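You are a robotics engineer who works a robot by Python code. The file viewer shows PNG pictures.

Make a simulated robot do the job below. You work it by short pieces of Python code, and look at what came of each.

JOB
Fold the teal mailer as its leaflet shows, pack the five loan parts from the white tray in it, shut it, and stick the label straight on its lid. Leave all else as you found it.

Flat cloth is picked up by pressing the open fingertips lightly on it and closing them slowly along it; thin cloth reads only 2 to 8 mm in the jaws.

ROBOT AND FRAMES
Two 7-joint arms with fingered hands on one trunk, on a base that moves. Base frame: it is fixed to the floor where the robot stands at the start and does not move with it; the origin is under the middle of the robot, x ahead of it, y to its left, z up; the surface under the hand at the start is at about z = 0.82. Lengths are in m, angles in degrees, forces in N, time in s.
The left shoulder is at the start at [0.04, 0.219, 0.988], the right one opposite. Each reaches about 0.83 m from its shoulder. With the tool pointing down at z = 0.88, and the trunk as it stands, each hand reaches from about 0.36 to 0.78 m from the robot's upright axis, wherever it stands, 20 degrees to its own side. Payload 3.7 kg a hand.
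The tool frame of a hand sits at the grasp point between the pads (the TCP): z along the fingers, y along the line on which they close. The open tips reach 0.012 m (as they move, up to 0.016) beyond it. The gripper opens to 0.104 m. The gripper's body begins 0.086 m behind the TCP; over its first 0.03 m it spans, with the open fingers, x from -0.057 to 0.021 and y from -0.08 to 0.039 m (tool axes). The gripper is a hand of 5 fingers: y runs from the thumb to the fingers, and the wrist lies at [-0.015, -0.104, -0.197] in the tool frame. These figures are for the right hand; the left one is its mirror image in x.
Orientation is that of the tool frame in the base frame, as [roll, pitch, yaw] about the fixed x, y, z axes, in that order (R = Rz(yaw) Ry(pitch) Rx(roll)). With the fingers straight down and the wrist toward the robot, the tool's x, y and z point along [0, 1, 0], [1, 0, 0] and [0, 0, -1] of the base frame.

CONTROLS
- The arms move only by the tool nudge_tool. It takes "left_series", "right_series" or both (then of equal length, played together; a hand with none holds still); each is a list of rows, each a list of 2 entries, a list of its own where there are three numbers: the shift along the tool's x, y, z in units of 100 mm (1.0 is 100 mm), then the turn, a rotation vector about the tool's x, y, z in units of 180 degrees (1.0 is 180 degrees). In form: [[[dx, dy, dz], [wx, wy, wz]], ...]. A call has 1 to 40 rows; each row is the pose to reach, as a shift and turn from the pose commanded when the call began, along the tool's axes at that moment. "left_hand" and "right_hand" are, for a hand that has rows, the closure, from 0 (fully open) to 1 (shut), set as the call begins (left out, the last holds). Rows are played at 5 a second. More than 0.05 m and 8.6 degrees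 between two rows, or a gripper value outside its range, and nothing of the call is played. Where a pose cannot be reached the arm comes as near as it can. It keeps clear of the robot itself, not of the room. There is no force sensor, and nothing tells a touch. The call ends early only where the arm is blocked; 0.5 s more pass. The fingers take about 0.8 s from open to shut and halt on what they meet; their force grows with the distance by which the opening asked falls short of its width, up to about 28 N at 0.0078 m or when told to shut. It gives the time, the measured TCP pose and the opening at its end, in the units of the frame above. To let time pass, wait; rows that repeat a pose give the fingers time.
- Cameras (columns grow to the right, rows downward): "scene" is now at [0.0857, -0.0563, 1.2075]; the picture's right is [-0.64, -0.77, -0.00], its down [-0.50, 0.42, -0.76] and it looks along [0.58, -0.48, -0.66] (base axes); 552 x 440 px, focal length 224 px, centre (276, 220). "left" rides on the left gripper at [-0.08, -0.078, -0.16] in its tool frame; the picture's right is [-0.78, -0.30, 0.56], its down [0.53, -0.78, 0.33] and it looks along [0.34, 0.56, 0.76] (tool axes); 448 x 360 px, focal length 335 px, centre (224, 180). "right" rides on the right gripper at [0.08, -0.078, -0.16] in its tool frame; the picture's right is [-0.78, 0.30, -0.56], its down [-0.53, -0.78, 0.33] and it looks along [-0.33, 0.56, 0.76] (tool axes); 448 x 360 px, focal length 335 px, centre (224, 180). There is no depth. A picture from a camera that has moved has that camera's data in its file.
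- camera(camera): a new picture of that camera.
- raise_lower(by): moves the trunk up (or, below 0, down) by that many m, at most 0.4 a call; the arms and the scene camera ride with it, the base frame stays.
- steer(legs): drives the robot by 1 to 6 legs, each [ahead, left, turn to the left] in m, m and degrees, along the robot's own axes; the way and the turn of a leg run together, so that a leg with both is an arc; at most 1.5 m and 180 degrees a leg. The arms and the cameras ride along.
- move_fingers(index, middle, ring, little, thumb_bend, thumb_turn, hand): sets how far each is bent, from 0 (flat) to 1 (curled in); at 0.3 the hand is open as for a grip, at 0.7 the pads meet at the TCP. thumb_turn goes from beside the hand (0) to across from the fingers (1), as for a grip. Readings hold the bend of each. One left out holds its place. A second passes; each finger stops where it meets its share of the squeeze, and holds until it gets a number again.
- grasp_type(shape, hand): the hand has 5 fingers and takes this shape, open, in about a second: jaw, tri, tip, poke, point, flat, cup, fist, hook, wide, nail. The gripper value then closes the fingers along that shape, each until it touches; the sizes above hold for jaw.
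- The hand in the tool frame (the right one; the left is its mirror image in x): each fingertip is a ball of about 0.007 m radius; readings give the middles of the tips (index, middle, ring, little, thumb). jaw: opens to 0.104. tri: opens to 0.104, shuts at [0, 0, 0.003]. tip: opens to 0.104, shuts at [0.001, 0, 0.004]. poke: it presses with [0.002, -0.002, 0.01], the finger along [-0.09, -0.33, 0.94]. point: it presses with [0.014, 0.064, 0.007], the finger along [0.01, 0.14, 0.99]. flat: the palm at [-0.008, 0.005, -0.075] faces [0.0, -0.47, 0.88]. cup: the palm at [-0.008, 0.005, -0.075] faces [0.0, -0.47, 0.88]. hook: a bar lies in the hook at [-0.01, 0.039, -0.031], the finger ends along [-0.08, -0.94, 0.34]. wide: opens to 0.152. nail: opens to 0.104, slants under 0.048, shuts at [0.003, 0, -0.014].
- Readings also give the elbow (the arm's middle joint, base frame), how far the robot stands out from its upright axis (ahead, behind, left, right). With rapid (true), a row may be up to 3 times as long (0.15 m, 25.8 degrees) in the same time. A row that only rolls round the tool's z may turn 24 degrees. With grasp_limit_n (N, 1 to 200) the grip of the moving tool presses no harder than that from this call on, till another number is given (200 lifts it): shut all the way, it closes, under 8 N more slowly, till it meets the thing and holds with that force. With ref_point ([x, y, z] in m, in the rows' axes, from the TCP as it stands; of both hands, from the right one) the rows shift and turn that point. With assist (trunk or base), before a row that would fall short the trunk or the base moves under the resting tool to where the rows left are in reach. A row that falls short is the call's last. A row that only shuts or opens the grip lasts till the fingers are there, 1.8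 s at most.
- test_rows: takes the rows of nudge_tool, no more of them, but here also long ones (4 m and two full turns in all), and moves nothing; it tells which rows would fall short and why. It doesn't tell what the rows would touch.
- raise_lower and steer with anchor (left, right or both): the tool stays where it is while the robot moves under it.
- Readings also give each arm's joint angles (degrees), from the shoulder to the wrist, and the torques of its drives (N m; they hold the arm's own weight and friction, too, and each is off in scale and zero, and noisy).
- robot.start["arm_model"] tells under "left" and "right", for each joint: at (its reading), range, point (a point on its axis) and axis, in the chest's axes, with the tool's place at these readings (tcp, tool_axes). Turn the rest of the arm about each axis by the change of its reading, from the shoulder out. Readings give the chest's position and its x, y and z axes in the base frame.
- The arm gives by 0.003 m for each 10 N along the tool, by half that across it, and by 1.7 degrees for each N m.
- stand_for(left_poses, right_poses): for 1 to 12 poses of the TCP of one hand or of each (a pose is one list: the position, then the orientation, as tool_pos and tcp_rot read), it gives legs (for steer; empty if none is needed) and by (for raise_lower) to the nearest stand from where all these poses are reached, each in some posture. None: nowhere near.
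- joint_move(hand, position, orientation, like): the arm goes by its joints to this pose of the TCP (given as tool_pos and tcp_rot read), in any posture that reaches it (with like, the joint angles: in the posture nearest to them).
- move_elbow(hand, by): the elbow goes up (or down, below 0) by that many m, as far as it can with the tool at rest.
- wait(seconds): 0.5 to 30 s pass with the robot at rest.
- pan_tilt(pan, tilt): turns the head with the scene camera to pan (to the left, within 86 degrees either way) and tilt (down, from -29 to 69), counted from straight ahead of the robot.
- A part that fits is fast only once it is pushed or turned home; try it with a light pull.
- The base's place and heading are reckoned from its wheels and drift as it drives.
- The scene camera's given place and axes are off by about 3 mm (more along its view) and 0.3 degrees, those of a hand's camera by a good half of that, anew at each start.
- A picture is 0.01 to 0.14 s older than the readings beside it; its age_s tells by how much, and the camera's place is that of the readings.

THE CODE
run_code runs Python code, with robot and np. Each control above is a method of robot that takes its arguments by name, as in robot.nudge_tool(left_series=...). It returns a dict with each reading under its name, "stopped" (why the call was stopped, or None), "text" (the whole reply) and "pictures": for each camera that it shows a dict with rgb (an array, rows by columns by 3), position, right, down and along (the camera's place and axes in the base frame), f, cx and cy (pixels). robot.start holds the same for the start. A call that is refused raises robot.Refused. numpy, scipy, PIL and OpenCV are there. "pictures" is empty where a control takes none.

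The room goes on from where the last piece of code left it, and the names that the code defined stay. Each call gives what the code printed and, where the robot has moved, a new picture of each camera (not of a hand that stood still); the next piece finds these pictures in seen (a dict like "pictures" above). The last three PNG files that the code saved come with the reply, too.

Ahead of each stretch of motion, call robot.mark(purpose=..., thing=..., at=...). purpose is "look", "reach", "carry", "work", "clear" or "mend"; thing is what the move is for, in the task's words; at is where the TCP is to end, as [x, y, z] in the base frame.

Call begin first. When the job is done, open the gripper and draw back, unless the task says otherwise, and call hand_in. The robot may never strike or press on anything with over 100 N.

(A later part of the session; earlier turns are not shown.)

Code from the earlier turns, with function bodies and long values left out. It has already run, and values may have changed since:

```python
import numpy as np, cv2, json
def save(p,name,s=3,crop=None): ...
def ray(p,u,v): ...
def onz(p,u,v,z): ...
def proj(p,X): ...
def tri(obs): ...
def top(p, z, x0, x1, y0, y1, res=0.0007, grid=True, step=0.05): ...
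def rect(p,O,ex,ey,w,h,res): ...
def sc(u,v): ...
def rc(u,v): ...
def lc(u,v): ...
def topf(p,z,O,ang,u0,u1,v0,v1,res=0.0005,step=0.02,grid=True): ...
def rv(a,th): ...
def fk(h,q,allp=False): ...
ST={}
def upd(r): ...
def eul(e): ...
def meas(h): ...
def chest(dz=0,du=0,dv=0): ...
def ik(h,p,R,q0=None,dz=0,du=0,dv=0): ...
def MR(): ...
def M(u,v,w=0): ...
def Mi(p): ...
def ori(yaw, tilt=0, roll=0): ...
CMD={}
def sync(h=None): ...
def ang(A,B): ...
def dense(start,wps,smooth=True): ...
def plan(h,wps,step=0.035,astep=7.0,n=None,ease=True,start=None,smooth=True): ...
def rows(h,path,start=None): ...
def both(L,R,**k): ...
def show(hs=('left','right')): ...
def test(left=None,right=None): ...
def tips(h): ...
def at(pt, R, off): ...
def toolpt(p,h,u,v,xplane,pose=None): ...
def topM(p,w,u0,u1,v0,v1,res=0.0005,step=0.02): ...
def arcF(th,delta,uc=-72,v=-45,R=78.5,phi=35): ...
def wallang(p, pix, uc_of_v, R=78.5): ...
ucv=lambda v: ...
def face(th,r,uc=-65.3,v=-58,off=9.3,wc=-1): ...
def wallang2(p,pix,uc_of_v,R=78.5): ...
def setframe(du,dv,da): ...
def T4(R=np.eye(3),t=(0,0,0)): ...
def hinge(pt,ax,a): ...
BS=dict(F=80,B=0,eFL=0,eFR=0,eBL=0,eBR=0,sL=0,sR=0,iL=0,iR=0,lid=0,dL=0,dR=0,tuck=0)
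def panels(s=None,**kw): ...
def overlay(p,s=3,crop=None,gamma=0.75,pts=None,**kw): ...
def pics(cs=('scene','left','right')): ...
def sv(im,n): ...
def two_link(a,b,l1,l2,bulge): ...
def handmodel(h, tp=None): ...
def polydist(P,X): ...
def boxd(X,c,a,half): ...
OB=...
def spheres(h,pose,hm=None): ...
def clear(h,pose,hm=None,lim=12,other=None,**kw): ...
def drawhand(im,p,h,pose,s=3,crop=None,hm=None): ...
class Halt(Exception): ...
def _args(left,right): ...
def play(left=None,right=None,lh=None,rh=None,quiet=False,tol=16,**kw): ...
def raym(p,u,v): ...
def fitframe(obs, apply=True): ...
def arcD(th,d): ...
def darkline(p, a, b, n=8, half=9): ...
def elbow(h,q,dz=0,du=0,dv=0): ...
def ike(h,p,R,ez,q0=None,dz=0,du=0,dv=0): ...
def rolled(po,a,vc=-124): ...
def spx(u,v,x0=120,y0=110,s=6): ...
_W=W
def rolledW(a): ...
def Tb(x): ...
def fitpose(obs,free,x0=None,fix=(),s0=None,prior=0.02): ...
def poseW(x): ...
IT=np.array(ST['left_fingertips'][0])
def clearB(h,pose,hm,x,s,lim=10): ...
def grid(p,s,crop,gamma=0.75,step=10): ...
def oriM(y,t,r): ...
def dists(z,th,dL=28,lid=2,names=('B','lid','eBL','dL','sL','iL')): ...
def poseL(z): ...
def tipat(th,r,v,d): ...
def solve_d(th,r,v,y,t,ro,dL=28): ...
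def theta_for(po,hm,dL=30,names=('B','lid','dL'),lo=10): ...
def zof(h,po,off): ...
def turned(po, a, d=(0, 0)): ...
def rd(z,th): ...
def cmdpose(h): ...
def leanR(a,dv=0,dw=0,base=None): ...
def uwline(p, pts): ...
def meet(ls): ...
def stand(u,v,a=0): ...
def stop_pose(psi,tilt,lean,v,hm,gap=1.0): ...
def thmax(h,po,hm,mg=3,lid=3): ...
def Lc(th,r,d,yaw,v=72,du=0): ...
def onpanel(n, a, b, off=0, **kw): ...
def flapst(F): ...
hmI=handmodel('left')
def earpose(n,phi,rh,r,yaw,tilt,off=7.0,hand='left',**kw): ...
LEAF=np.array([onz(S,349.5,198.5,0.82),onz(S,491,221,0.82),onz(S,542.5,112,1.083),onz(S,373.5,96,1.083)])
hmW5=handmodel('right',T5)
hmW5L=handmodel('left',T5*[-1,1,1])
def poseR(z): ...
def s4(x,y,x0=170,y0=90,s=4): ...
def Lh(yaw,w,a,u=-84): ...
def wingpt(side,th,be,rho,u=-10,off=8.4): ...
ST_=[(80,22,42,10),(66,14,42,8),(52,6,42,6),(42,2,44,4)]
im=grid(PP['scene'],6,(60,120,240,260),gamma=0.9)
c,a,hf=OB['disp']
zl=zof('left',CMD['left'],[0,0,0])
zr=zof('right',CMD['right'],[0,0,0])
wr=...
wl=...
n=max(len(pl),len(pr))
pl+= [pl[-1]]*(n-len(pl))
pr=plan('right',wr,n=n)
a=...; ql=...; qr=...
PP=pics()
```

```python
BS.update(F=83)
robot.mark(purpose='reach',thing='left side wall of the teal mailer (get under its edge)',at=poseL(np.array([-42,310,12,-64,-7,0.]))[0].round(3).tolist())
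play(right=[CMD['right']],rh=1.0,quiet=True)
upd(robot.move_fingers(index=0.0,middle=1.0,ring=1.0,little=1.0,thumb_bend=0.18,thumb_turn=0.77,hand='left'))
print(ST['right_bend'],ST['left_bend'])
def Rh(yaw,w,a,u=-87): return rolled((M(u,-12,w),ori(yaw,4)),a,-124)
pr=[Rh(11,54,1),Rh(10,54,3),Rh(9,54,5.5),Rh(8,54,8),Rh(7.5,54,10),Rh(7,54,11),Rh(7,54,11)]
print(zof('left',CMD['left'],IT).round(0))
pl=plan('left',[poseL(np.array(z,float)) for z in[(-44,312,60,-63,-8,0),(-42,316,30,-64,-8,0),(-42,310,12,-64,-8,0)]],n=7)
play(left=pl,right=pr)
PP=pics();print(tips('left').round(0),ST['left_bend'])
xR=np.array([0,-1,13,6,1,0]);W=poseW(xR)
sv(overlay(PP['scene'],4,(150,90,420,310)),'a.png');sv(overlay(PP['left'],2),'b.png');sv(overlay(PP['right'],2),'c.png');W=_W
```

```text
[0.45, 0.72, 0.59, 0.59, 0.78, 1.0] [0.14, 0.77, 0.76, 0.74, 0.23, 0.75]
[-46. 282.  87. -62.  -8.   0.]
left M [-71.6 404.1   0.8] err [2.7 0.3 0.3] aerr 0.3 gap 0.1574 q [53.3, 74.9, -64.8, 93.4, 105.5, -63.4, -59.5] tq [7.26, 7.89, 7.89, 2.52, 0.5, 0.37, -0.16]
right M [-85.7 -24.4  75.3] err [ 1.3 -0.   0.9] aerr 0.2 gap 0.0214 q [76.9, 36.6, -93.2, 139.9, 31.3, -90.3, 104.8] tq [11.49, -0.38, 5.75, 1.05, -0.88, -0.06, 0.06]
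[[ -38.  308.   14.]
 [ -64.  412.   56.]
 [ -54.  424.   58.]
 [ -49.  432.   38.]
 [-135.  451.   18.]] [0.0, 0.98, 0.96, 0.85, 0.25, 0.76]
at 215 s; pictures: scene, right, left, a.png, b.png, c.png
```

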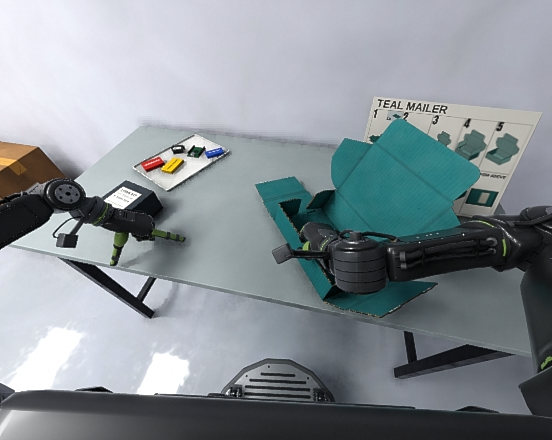

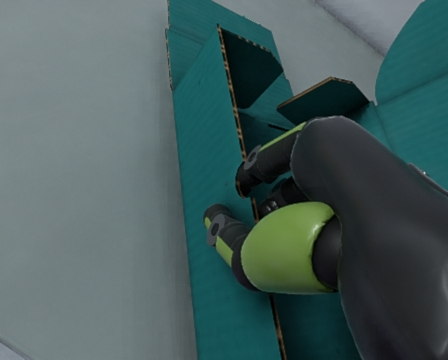

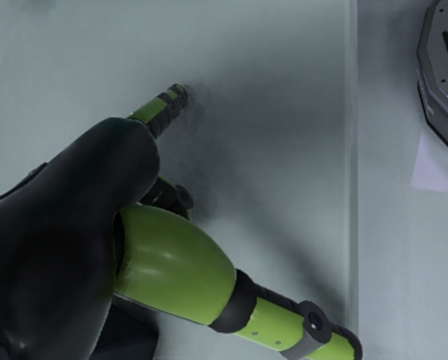

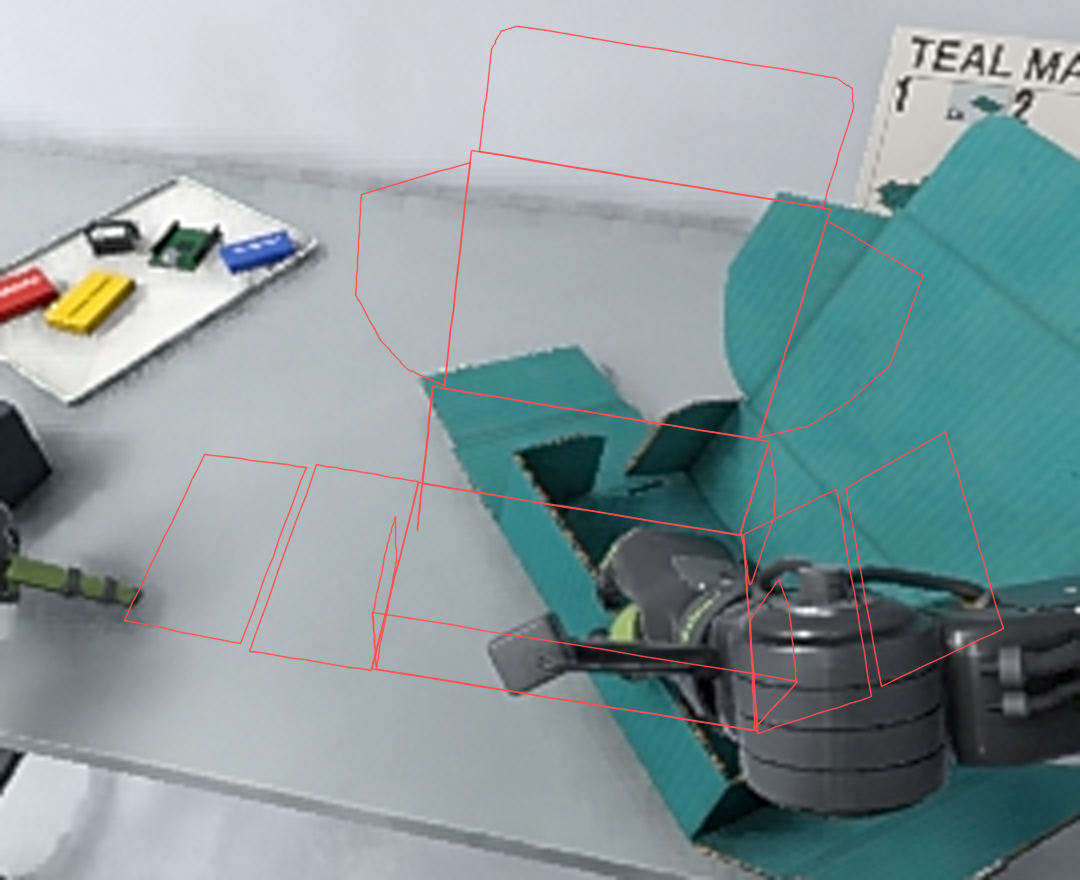

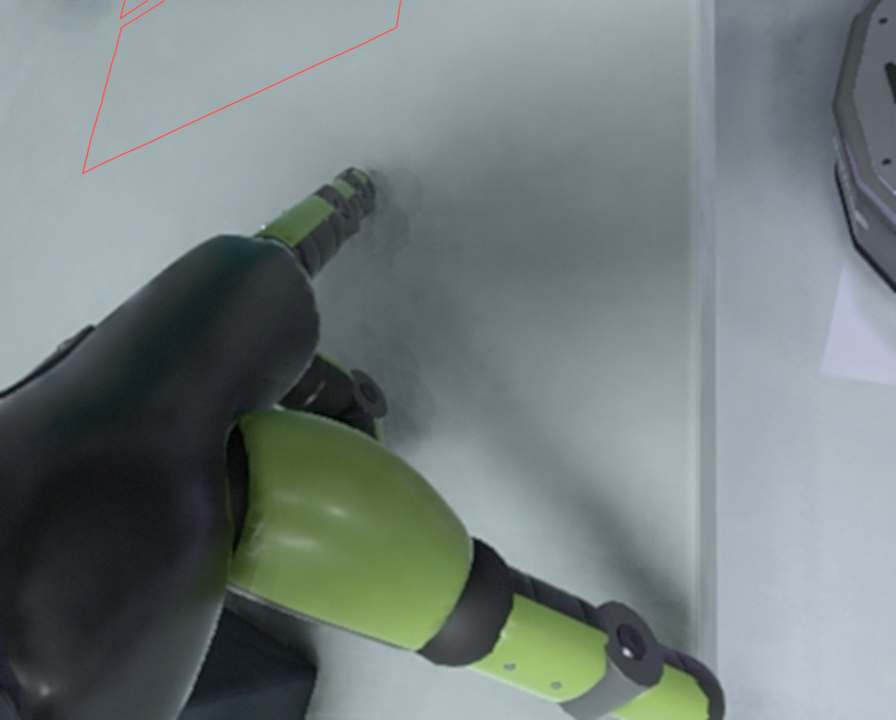

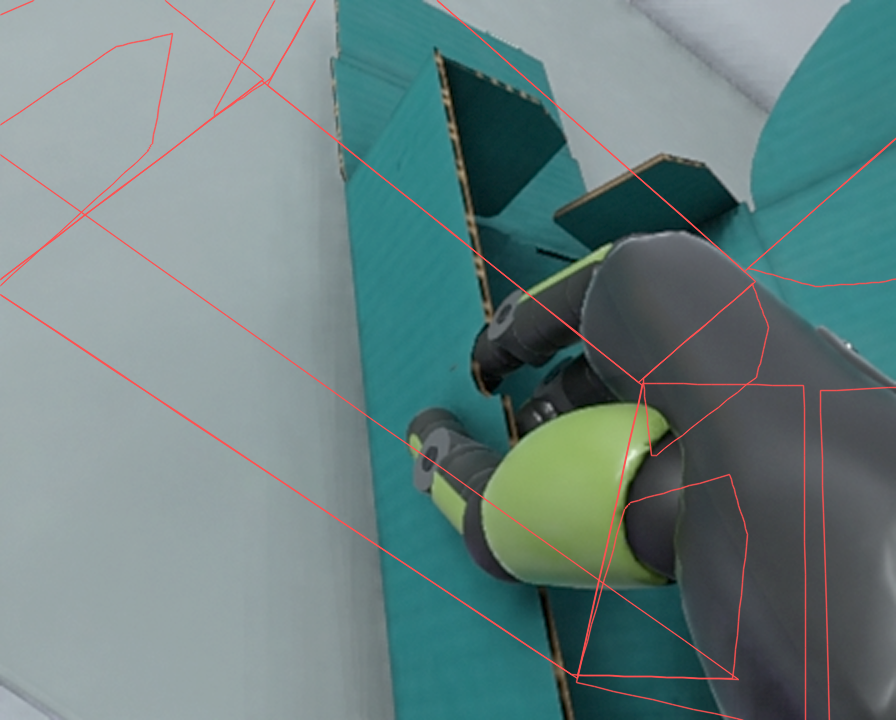

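```python
sv(grid(PP['scene'],4,(240,85,552,330),gamma=0.7),'a.png');sv(grid(PP['right'],2,(0,0,448,360),gamma=0.6,step=20),'b.png')
print(tips('right').round(1),ST['right_bend'],ST['right_fingertips'])
```

```text
[[-49.8 -15.8  72.8]
 [-84.8 -35.2  71.3]
 [-60.4 -48.1  71.1]
 [-57.3 -66.3  81. ]
 [-75.8 -17.   82.8]] [0.45, 0.72, 0.59, 0.59, 0.78, 1.0] [[0.0036, 0.0362, 0.0065], [-0.0114, -0.0006, 0.0019], [-0.027, 0.0221, 0.0011], [-0.0432, 0.0242, -0.0119], [0.0074, 0.0112, -0.0052]]
at 215 s; pictures: a.png, b.png
```

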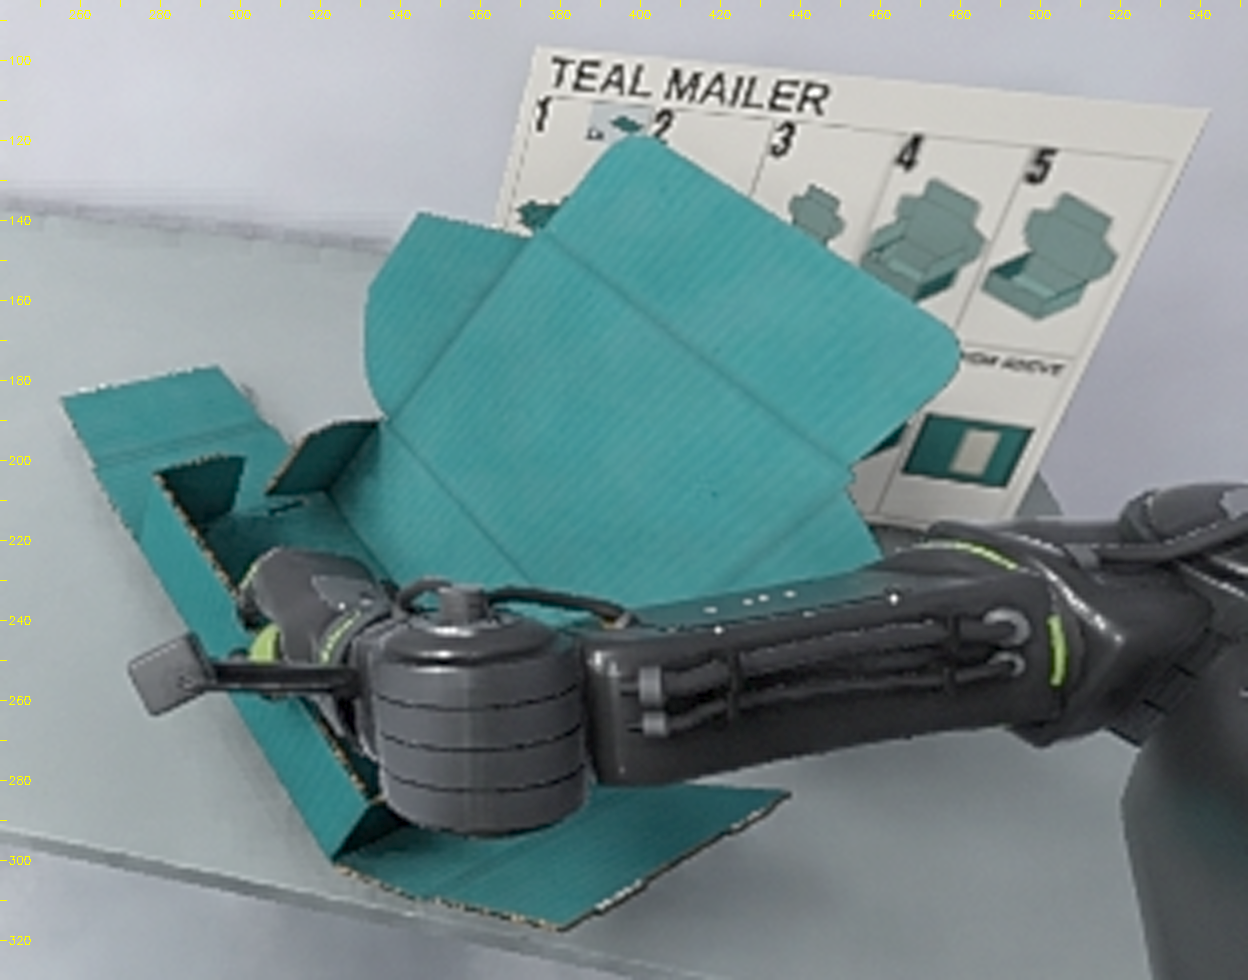

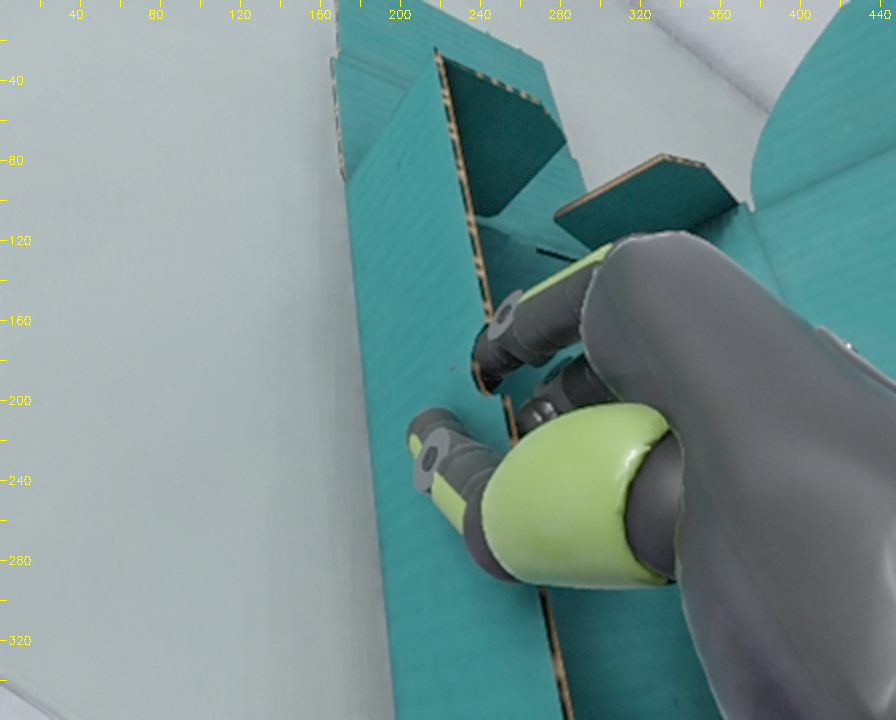

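```python
S,L_,R_c=PP['scene'],PP['left'],PP['right']
def s4(x,y,x0=240,y0=85,s=4): return (S,x0+x/s,y0+y/s)
obs=[(*s4(62,398),'iL',2),(*s4(217,367),'iL',1),(*s4(155,473),'F',1),(*s4(330,862),'F',3),(*s4(420,212),'dL',2),(*s4(541,230),'lid',1),(*s4(856,471),'lid',2),(*s4(383,420),'B',1),(*s4(792,794),'iR',1),(*s4(563,932),'iR',2),(*s4(266,493),'eBL',4),
(R_c,219,25,'F',1),(R_c,173,90,'F',0),(R_c,166,29,'sL',2),(R_c,271,31,'iL',1),(R_c,277,108,'eBL',4),(R_c,332,77,'eBL',3),(R_c,372,102,'B',1),(R_c,283,70,'eFL',3),(R_c,198,358,'F',(0,3)),(R_c,284,358,'F',(1,2))]
xB,sB=fitpose(obs,['F','B','sR','sL','eFL','eBL'],x0=[-20,-80,10,3,2,-50])
R_,t_=Tb(xB);Pn=panels(sB)
for n_ in('base','iR','iL','tuck','dR'): print(n_,(Pn[n_]@R_.T+t_).round(0).tolist())
print(((tips('right')-t_)@R_).round(0))
X=np.vstack([_W(np.linspace(P[i],P[(i+1)%len(P)],10)@R_.T+t_) for P in Pn.values() for i in range(len(P))]);print('leaf dist',polydist(LEAF,X).min()*1000)
```

```text
pose [-16.9 -76.   17.2   3.2   8.2 -56.4] {'F': 87.9, 'B': 70.5, 'sR': 52.2, 'sL': 0.3, 'eFL': 86.5, 'eBL': 94.8} rms 1.1 [-2. -1. -1. -1. -1. -2. -1. -2.  0. -1. -0. -1. -1.  0. -0. -2. -0.  0.
  1. -0. -1. -1.  1. -1. -0.  4. -0. -1. -1.  1.  0. -1. -0.  1.  0.  1.
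  1. -0. -1. -0.]
base [[42.0, 59.0, 37.0], [131.0, -76.0, 14.0], [-76.0, -211.0, 0.0], [-165.0, -77.0, 23.0]]
iR [[-118.0, -247.0, 64.0], [-150.0, -275.0, 128.0], [-232.0, -150.0, 150.0], [-205.0, -117.0, 87.0]]
iL [[201.0, -27.0, 19.0], [263.0, 17.0, 24.0], [180.0, 141.0, 46.0], [115.0, 103.0, 42.0]]
tuck [[169.0, -183.0, 223.0], [181.0, -207.0, 273.0], [180.0, -214.0, 282.0], [172.0, -221.0, 285.0], [15.0, -323.0, 274.0], [6.0, -327.0, 270.0], [0.0, -325.0, 261.0], [-12.0, -301.0, 211.0]]
dR [[-50.0, -239.0, 72.0], [-17.0, -301.0, 204.0], [-81.0, -327.0, 181.0], [-94.0, -302.0, 128.0], [-85.0, -280.0, 102.0], [-72.0, -260.0, 83.0]]
[[-76.   8.  45.]
 [-78. -31.  45.]
 [-54. -18.  48.]
 [-39. -25.  60.]
 [-90. -13.  54.]]
leaf dist 108.3080284157881
at 215 s; pictures: none, as the robot has not moved
```

```python
def relpose(x,po):
    R_,t_=Tb(x);return R_.T@(Mi(po[0])-t_),R_.T@MR().T@po[1]
def handfor(x,rel):
    R_,t_=Tb(x);return M(*(R_@rel[0]+t_)),MR()@R_@rel[1]
REL=relpose(xB,meas('right'));H0=handfor(np.zeros(6),REL);print(zof('right',H0,[0,0,0]).round(1))
def boxrolled(a,pitch=0): return rolled((H0[0]+[0,0,0.163*np.sin(np.radians(pitch))*0],H0[1]),a,-124)
Hr=rolled(H0,7.5,-124)
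pr=plan('right',[Hr],astep=6.5,step=0.01)
qr=None
for po in pr:
    qr,e,_=ik('right',*po,qr)
    # box pose implied
    Rb=MR().T@po[1]@REL[1].T;tb=Mi(po[0])-Rb@REL[0];Pb={k:P@Rb.T+tb for k,P in panels(sB).items()}
    print(zof('right',po,[0,0,0]).round(0),round(e),qr.round(0),'lowest %.0f'%min(P[:,2].min() for P in Pb.values()),'finger %.0f'%polydist(Pb['iL'],tips('left')[:1]).min())
robot.mark(purpose='mend',thing='teal mailer (turn it square again, left wing lifted)',at=Hr[0].round(3).tolist())
play(right=pr)
PP=pics();print(tips('right').round(0),ST['right_bend'])
xR=np.array([0,-1,16,7.5,0,0]);W=poseW(xR)
sv(overlay(PP['scene'],4,(150,90,420,310)),'a.png');sv(overlay(PP['left'],2),'b.png');sv(overlay(PP['right'],2),'c.png');W=_W
```

```text
[-88.5 -26.1  47.4  63.6   6.    2.1]
[-87. -25.  73.  10.   6.  11.] 0 [ 77.  40. -94. 141.  30. -85. 101.] lowest -2 finger 240
[-87. -26.  72.  15.   7.  11.] 0 [ 77.  42. -95. 141.  29. -80.  97.] lowest -3 finger 221
[-87. -27.  71.  20.   8.  10.] 0 [ 78.  45. -96. 141.  29. -74.  92.] lowest -3 finger 199
[-88. -27.  69.  26.   8.  10.] 0 [ 78.  47. -97. 140.  29. -67.  86.] lowest -4 finger 174
[-88. -28.  68.  31.   9.   9.] 0 [ 79.  50. -98. 139.  30. -61.  81.] lowest -4 finger 147
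[-88. -29.  66.  37.  10.   9.] 0 [  80.   52. -100.  138.   31.  -54.   74.] lowest -3 finger 119
[-88. -30.  65.  43.  11.   8.] 0 [  82.   53. -101.  137.   34.  -47.   68.] lowest -3 finger 92
[-88. -31.  63.  49.  11.   8.] 0 [  84.   54. -104.  135.   37.  -41.   61.] lowest -2 finger 69
[-88. -32.  62.  54.  12.   7.] 0 [  86.   55. -107.  134.   42.  -35.   53.] lowest -1 finger 55
[-88. -32.  61.  59.  12.   6.] 0 [  89.   55. -110.  132.   47.  -30.   46.] lowest 0 finger 51
[-88. -33.  60.  63.  13.   5.] 0 [  93.   55. -114.  130.   52.  -25.   38.] lowest 1 finger 49
right M [-87.2 -33.3  58.7] err [ 1.3 -0.1 -1.1] aerr 0.2 gap 0.0217 q [91.4, 54.1, -113.2, 129.7, 50.9, -25.5, 38.8] tq [11.79, -1.15, 6.82, 0.91, -0.15, 1.06, 0.09]
[[-74.   0.  61.]
 [-78. -40.  56.]
 [-53. -25.  60.]
 [-38. -34.  72.]
 [-90. -20.  67.]] [0.45, 0.73, 0.59, 0.59, 0.79, 1.0]
at 218 s; pictures: scene, right, a.png, b.png, c.png
```

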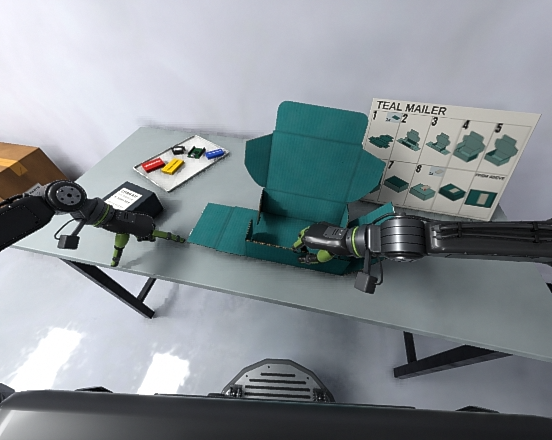

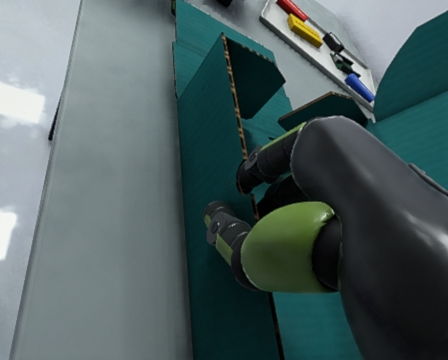

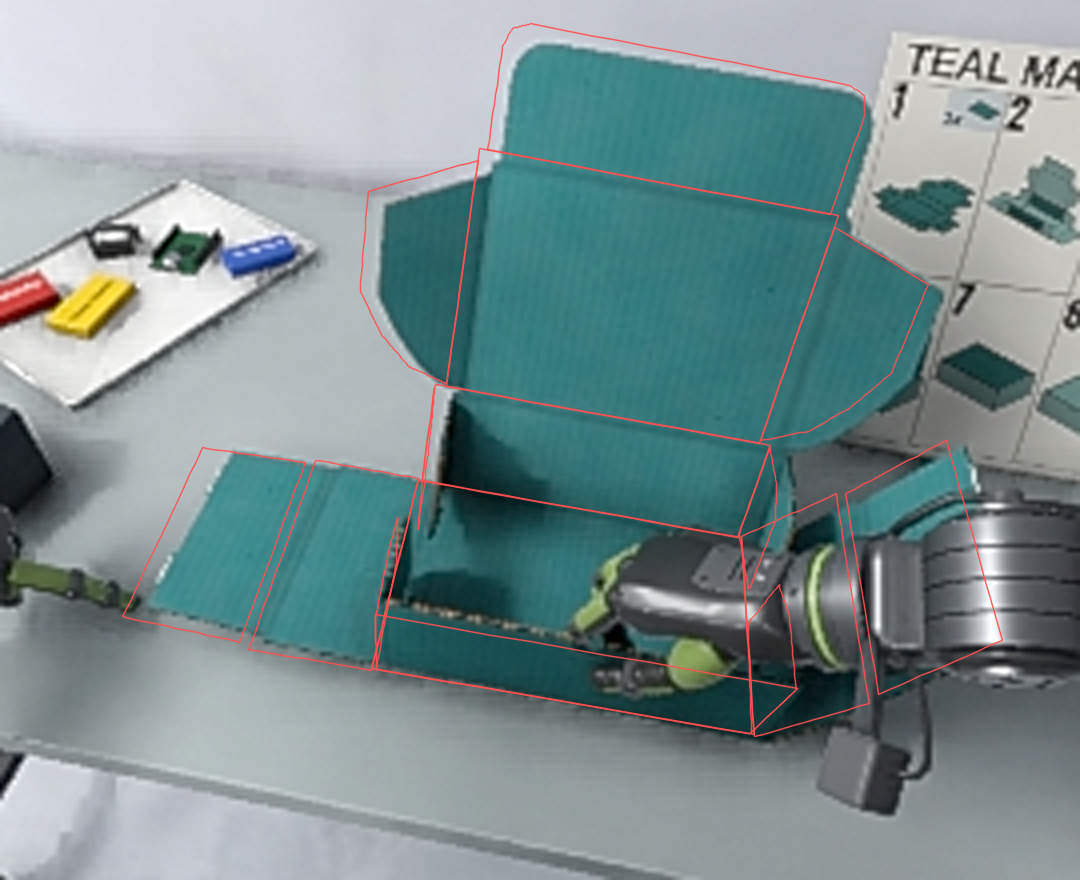

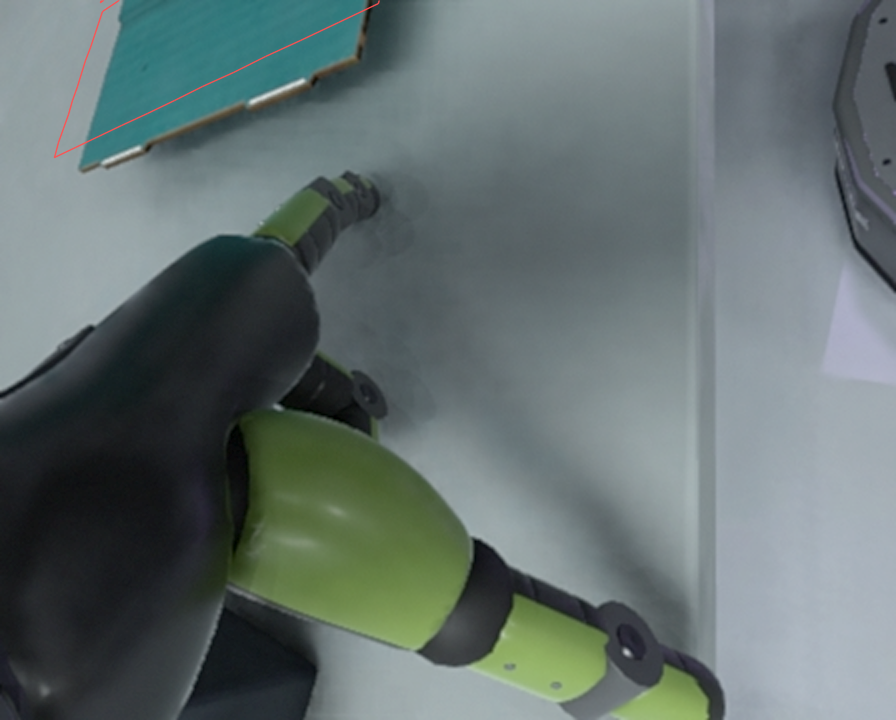

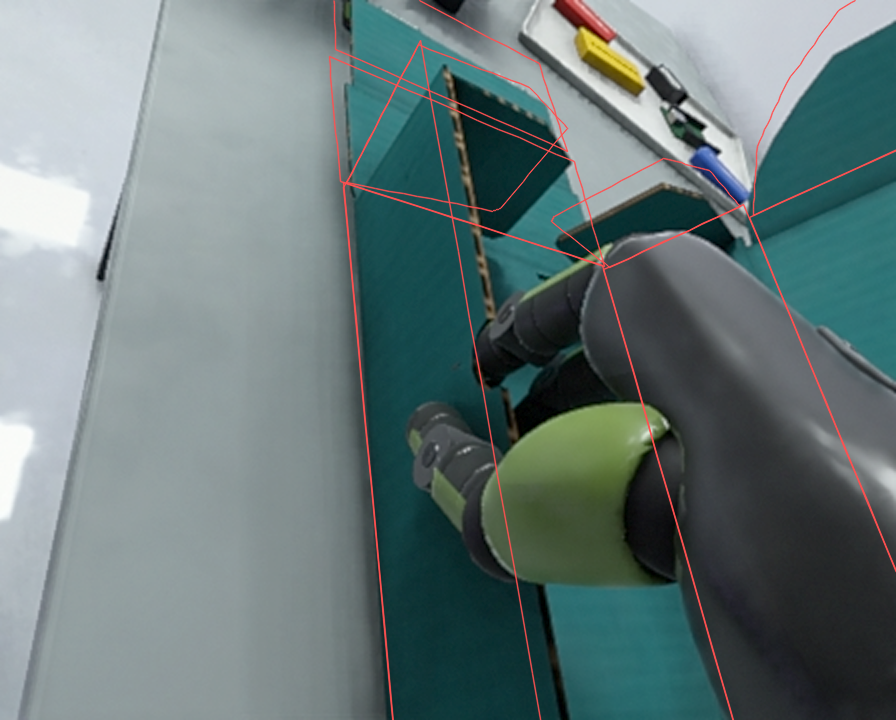

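```python
S,L_,R_c=PP['scene'],PP['left'],PP['right']
def s4(x,y,x0=150,y0=90,s=4): return (S,x0+x/s,y0+y/s)
obs=[(*s4(150,609),'iL',2),(*s4(232,452),'iL',1),(*s4(387,602),'F',1),(*s4(385,207),'dL',2),(*s4(493,160),'lid',1),(*s4(942,294),'dR',2),(*s4(966,448),'iR',1),(*s4(452,392),'B',1),
(L_,40.5,85,'iL',1),(L_,180,29,'iL',2),(R_c,223,33,'F',1),(R_c,178,102,'F',0),(R_c,173,42,'sL',2),(R_c,278,121,'eBL',4),(R_c,332,92,'eBL',3),(R_c,284,80,'eFL',3),(R_c,196,358,'F',(0,3)),(R_c,282,358,'F',(1,2))]
xB,sB=fitpose(obs,['F','B','sR','sL','eFL','eBL'],x0=[0,0,12,6,1,-2])
R_,t_=Tb(xB);Pn=panels(sB)
for n_ in('base','iL'): print(n_,(Pn[n_]@R_.T+t_).round(0).tolist())
REL=relpose(xB,meas('right'));H0=handfor(np.zeros(6),REL);print(zof('right',H0,[0,0,0]).round(1),zof('left',CMD['left'],IT).round(0))
```

```text
pose [ 1.6 -8.  12.4  4.9  1.9 -3.2] {'F': 86.0, 'B': 71.4, 'sR': 51.0, 'sL': -0.5, 'eFL': 85.6, 'eBL': 95.0} rms 0.9 [-2. -1. -1. -0. -2. -1. -1. -2. -1. -1.  0. -1. -0.  0. -0. -1.  1.  0.
 -0. -1.  0.  1. -0.  1. -1.  1.  0. -1. -1.  1.  2. -1. -1. -0.]
base [[-72.0, 120.0, 27.0], [90.0, 111.0, 22.0], [76.0, -136.0, 1.0], [-87.0, -127.0, 6.0]]
iL [[93.0, 196.0, 28.0], [93.0, 271.0, 34.0], [-57.0, 280.0, 39.0], [-65.0, 204.0, 33.0]]
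[-88.8 -26.4  45.8  67.    9.1   1.6] [-42. 310.  12. -64.  -8.   0.]
at 218 s; pictures: none, as the robot has not moved
```

```python
def Rh(yaw,w,a,tilt=6.5): return rolled((M(-88.7,-26.3,w),ori(yaw,tilt,1.9)),a,-124)
pr=[Rh(64.5,47.4,8.3,6),Rh(65,47.4,9,6),Rh(65.5,47.4,9,6),Rh(66,47.4,8.5,6),Rh(66.5,47,7),Rh(67,47,5),Rh(67,46.5,2.5,7),Rh(67,46,0,7.5),Rh(67,43,0,7.5),Rh(66.5,40,0,7.5)]
Z=[(-36,294,11,-65,-7,0),(-33,277,11,-66,-7,0),(-32,262,12,-68,-7,0),(-32,254,18,-70,-6,0),(-32,250,27,-73,-5,0),(-32,248,37,-76,-3,0),(-32,246,46,-79,-1,0),(-32,244,54,-82,0,0),(-32,242,59,-85,1,0),(-32,240,63,-87,2,0)]
pl=[poseL(np.array(z,float)) for z in Z]
hmI=handmodel('left');print(ST['left_fingertips'])
for po in pl: print(clear('left',po,hmI,lim=25,sL=60))
robot.mark(purpose='work',thing='left side wall of the teal mailer (fold up)',at=pl[-1][0].round(3).tolist())
play(left=pl,right=pr)
PP=pics();print(tips('left').round(0))
sv(overlay(PP['scene'],4,(150,90,420,310),sL=25,iL=10),'a.png');sv(overlay(PP['left'],2,sL=25,iL=10),'b.png');sv(overlay(PP['right'],2,sL=25,iL=10),'c.png')
```

```text
[[-0.0118, 0.0967, -0.025], [0.0098, -0.007, -0.0576], [0.0247, -0.0102, -0.0635], [0.0364, -0.0099, -0.067], [-0.0364, -0.0719, -0.0072]]
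idx-table 4, mid-table 20, th-table 6
idx-table 4, mid-table 20, th-table 6
idx-table 5, mid-table 21, th-table 7
idx-table 11, th-table 10
idx-table 20, th-table 16
th-table 20
th-table 23



left M [-23.7 336.9  34.5] err [ 1.2  1.4 -0.1] aerr 0.3 gap 0.1556 q [58.7, 59.5, -60.6, 80.1, 112.8, -79.8, -79.1] tq [10.2, 5.59, 7.7, 3.64, 1.13, 0.14, -0.11]
right M [-86.2 -26.2  44.8] err [2.5 0.1 4.8] aerr 0.6 gap 0.0222 q [93.0, 48.2, -114.8, 127.7, 52.4, -29.8, 36.6] tq [7.87, -0.98, 3.26, 0.19, -0.22, -0.13, -0.05]
[[-33. 240.  64.]
 [-15. 346.  92.]
 [ -0. 351.  98.]
 [ 12. 351. 101.]
 [-64. 407.  39.]]
at 221 s; pictures: scene, right, left, a.png, b.png, c.png
```

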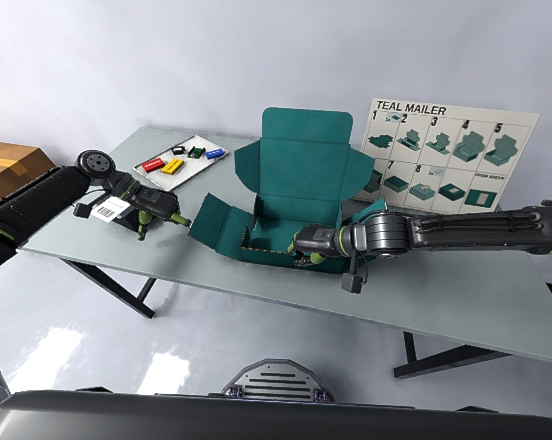

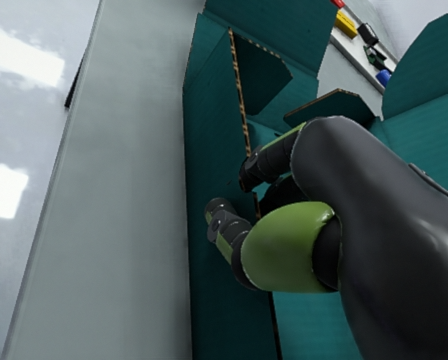

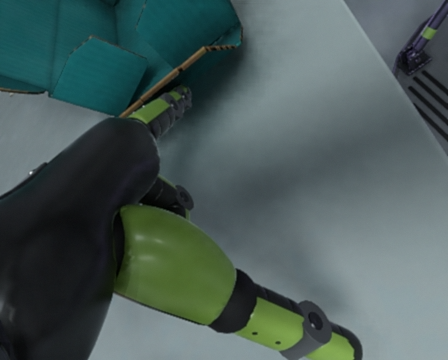

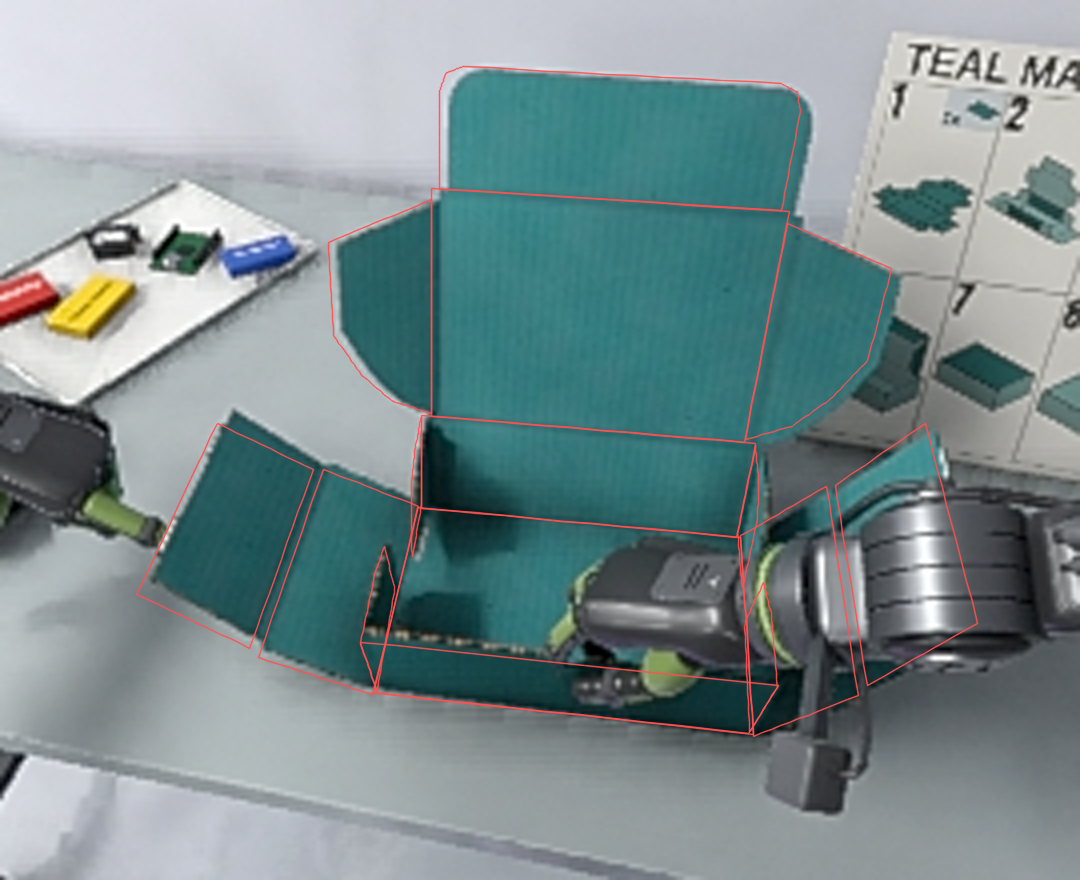

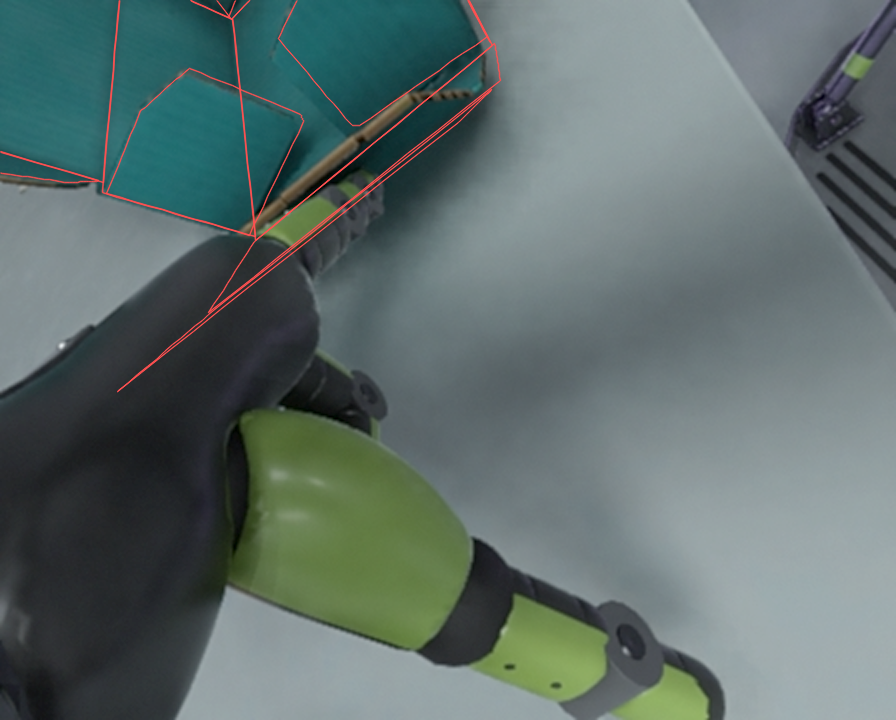

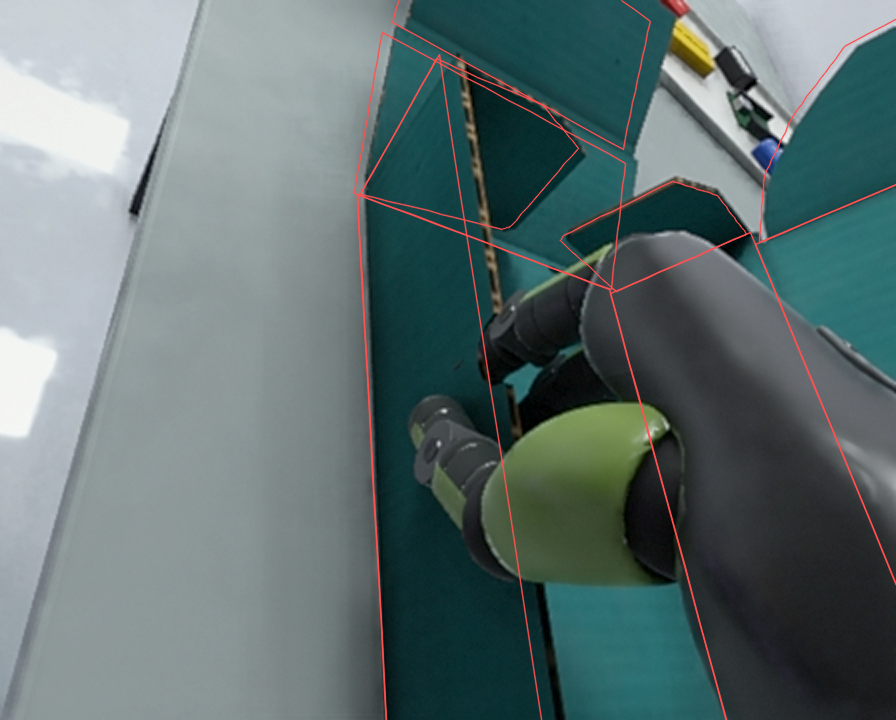

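```python
setframe(2.3,-1,-0.5);BS.update(F=87,B=71,sR=51,eFL=86,eBL=95)
hmP=handmodel('right');OR=spheres('right',meas('right'),hmP)
print([clear('right',meas('right'),hmP,lim=40,sL=90,iL=b).split(', ') for b in(90,)])
ST_=[(32,20,40,3),(42,24,43,5),(55,26,46,8),(68,26,48,10),(80,26,50,10),(90,28,50,10),(90,44,50,8),(90,60,50,6)]
wp=[poseL(np.r_[wingpt('L',th,be,rho,u=-32),-90,t,0]) for th,be,rho,t in ST_]
for (th,be,rho,t),po in zip(ST_,wp): print(zof('left',po,IT)[:3].round(0),clear('left',po,hmI,lim=20,sL=th,iL=be,other=OR))
pl=plan('left',wp,step=0.022)
robot.mark(purpose='work',thing='left side wall of the teal mailer (fold up)',at=pl[-1][0].round(3).tolist())
play(left=pl)
PP=pics();print(tips('left').round(0))
sv(overlay(PP['scene'],5,(190,130,390,300),sL=90,iL=58),'a.png');sv(overlay(PP['left'],2,sL=90,iL=58),'b.png');sv(overlay(PP['right'],2,sL=90,iL=58),'c.png')
```

```text
[['idx-base 34', 'mid-base 34', 'ring-base 37', 'idx-F -4', 'palm-F 36', 'mid-F -3', 'ring-F 21', 'lit-F 36', 'th-F -2', 'idx-iL 30', 'idx-table 36', 'mid-table 37', 'ring-table 39']]
[-32. 227.  74.] idx-iL -2
[-32. 211.  95.] idx-iL -0
[-32. 187. 116.] idx-iL -0
[-32. 159. 129.] idx-iL -0
[-32. 131. 136.] idx-iL -0
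[-32. 106. 134.] idx-iL -0
[-32.  93. 128.] idx-iL -0
[-32.  81. 118.] idx-iL 0
left M [-17.9 176.3  84.4] err [2.  2.1 1.6] aerr 0.7 gap 0.1612 q [64.6, 47.5, -62.5, 92.8, 109.6, -73.7, -57.9] tq [10.59, 3.06, 7.13, 3.49, 0.53, 0.38, -0.22]
[[-38.  80. 129.]
 [ -8. 190. 141.]
 [  7. 194. 146.]
 [ 18. 194. 150.]
 [-55. 248.  83.]]
at 224 s; pictures: scene, left, a.png, b.png, c.png
```

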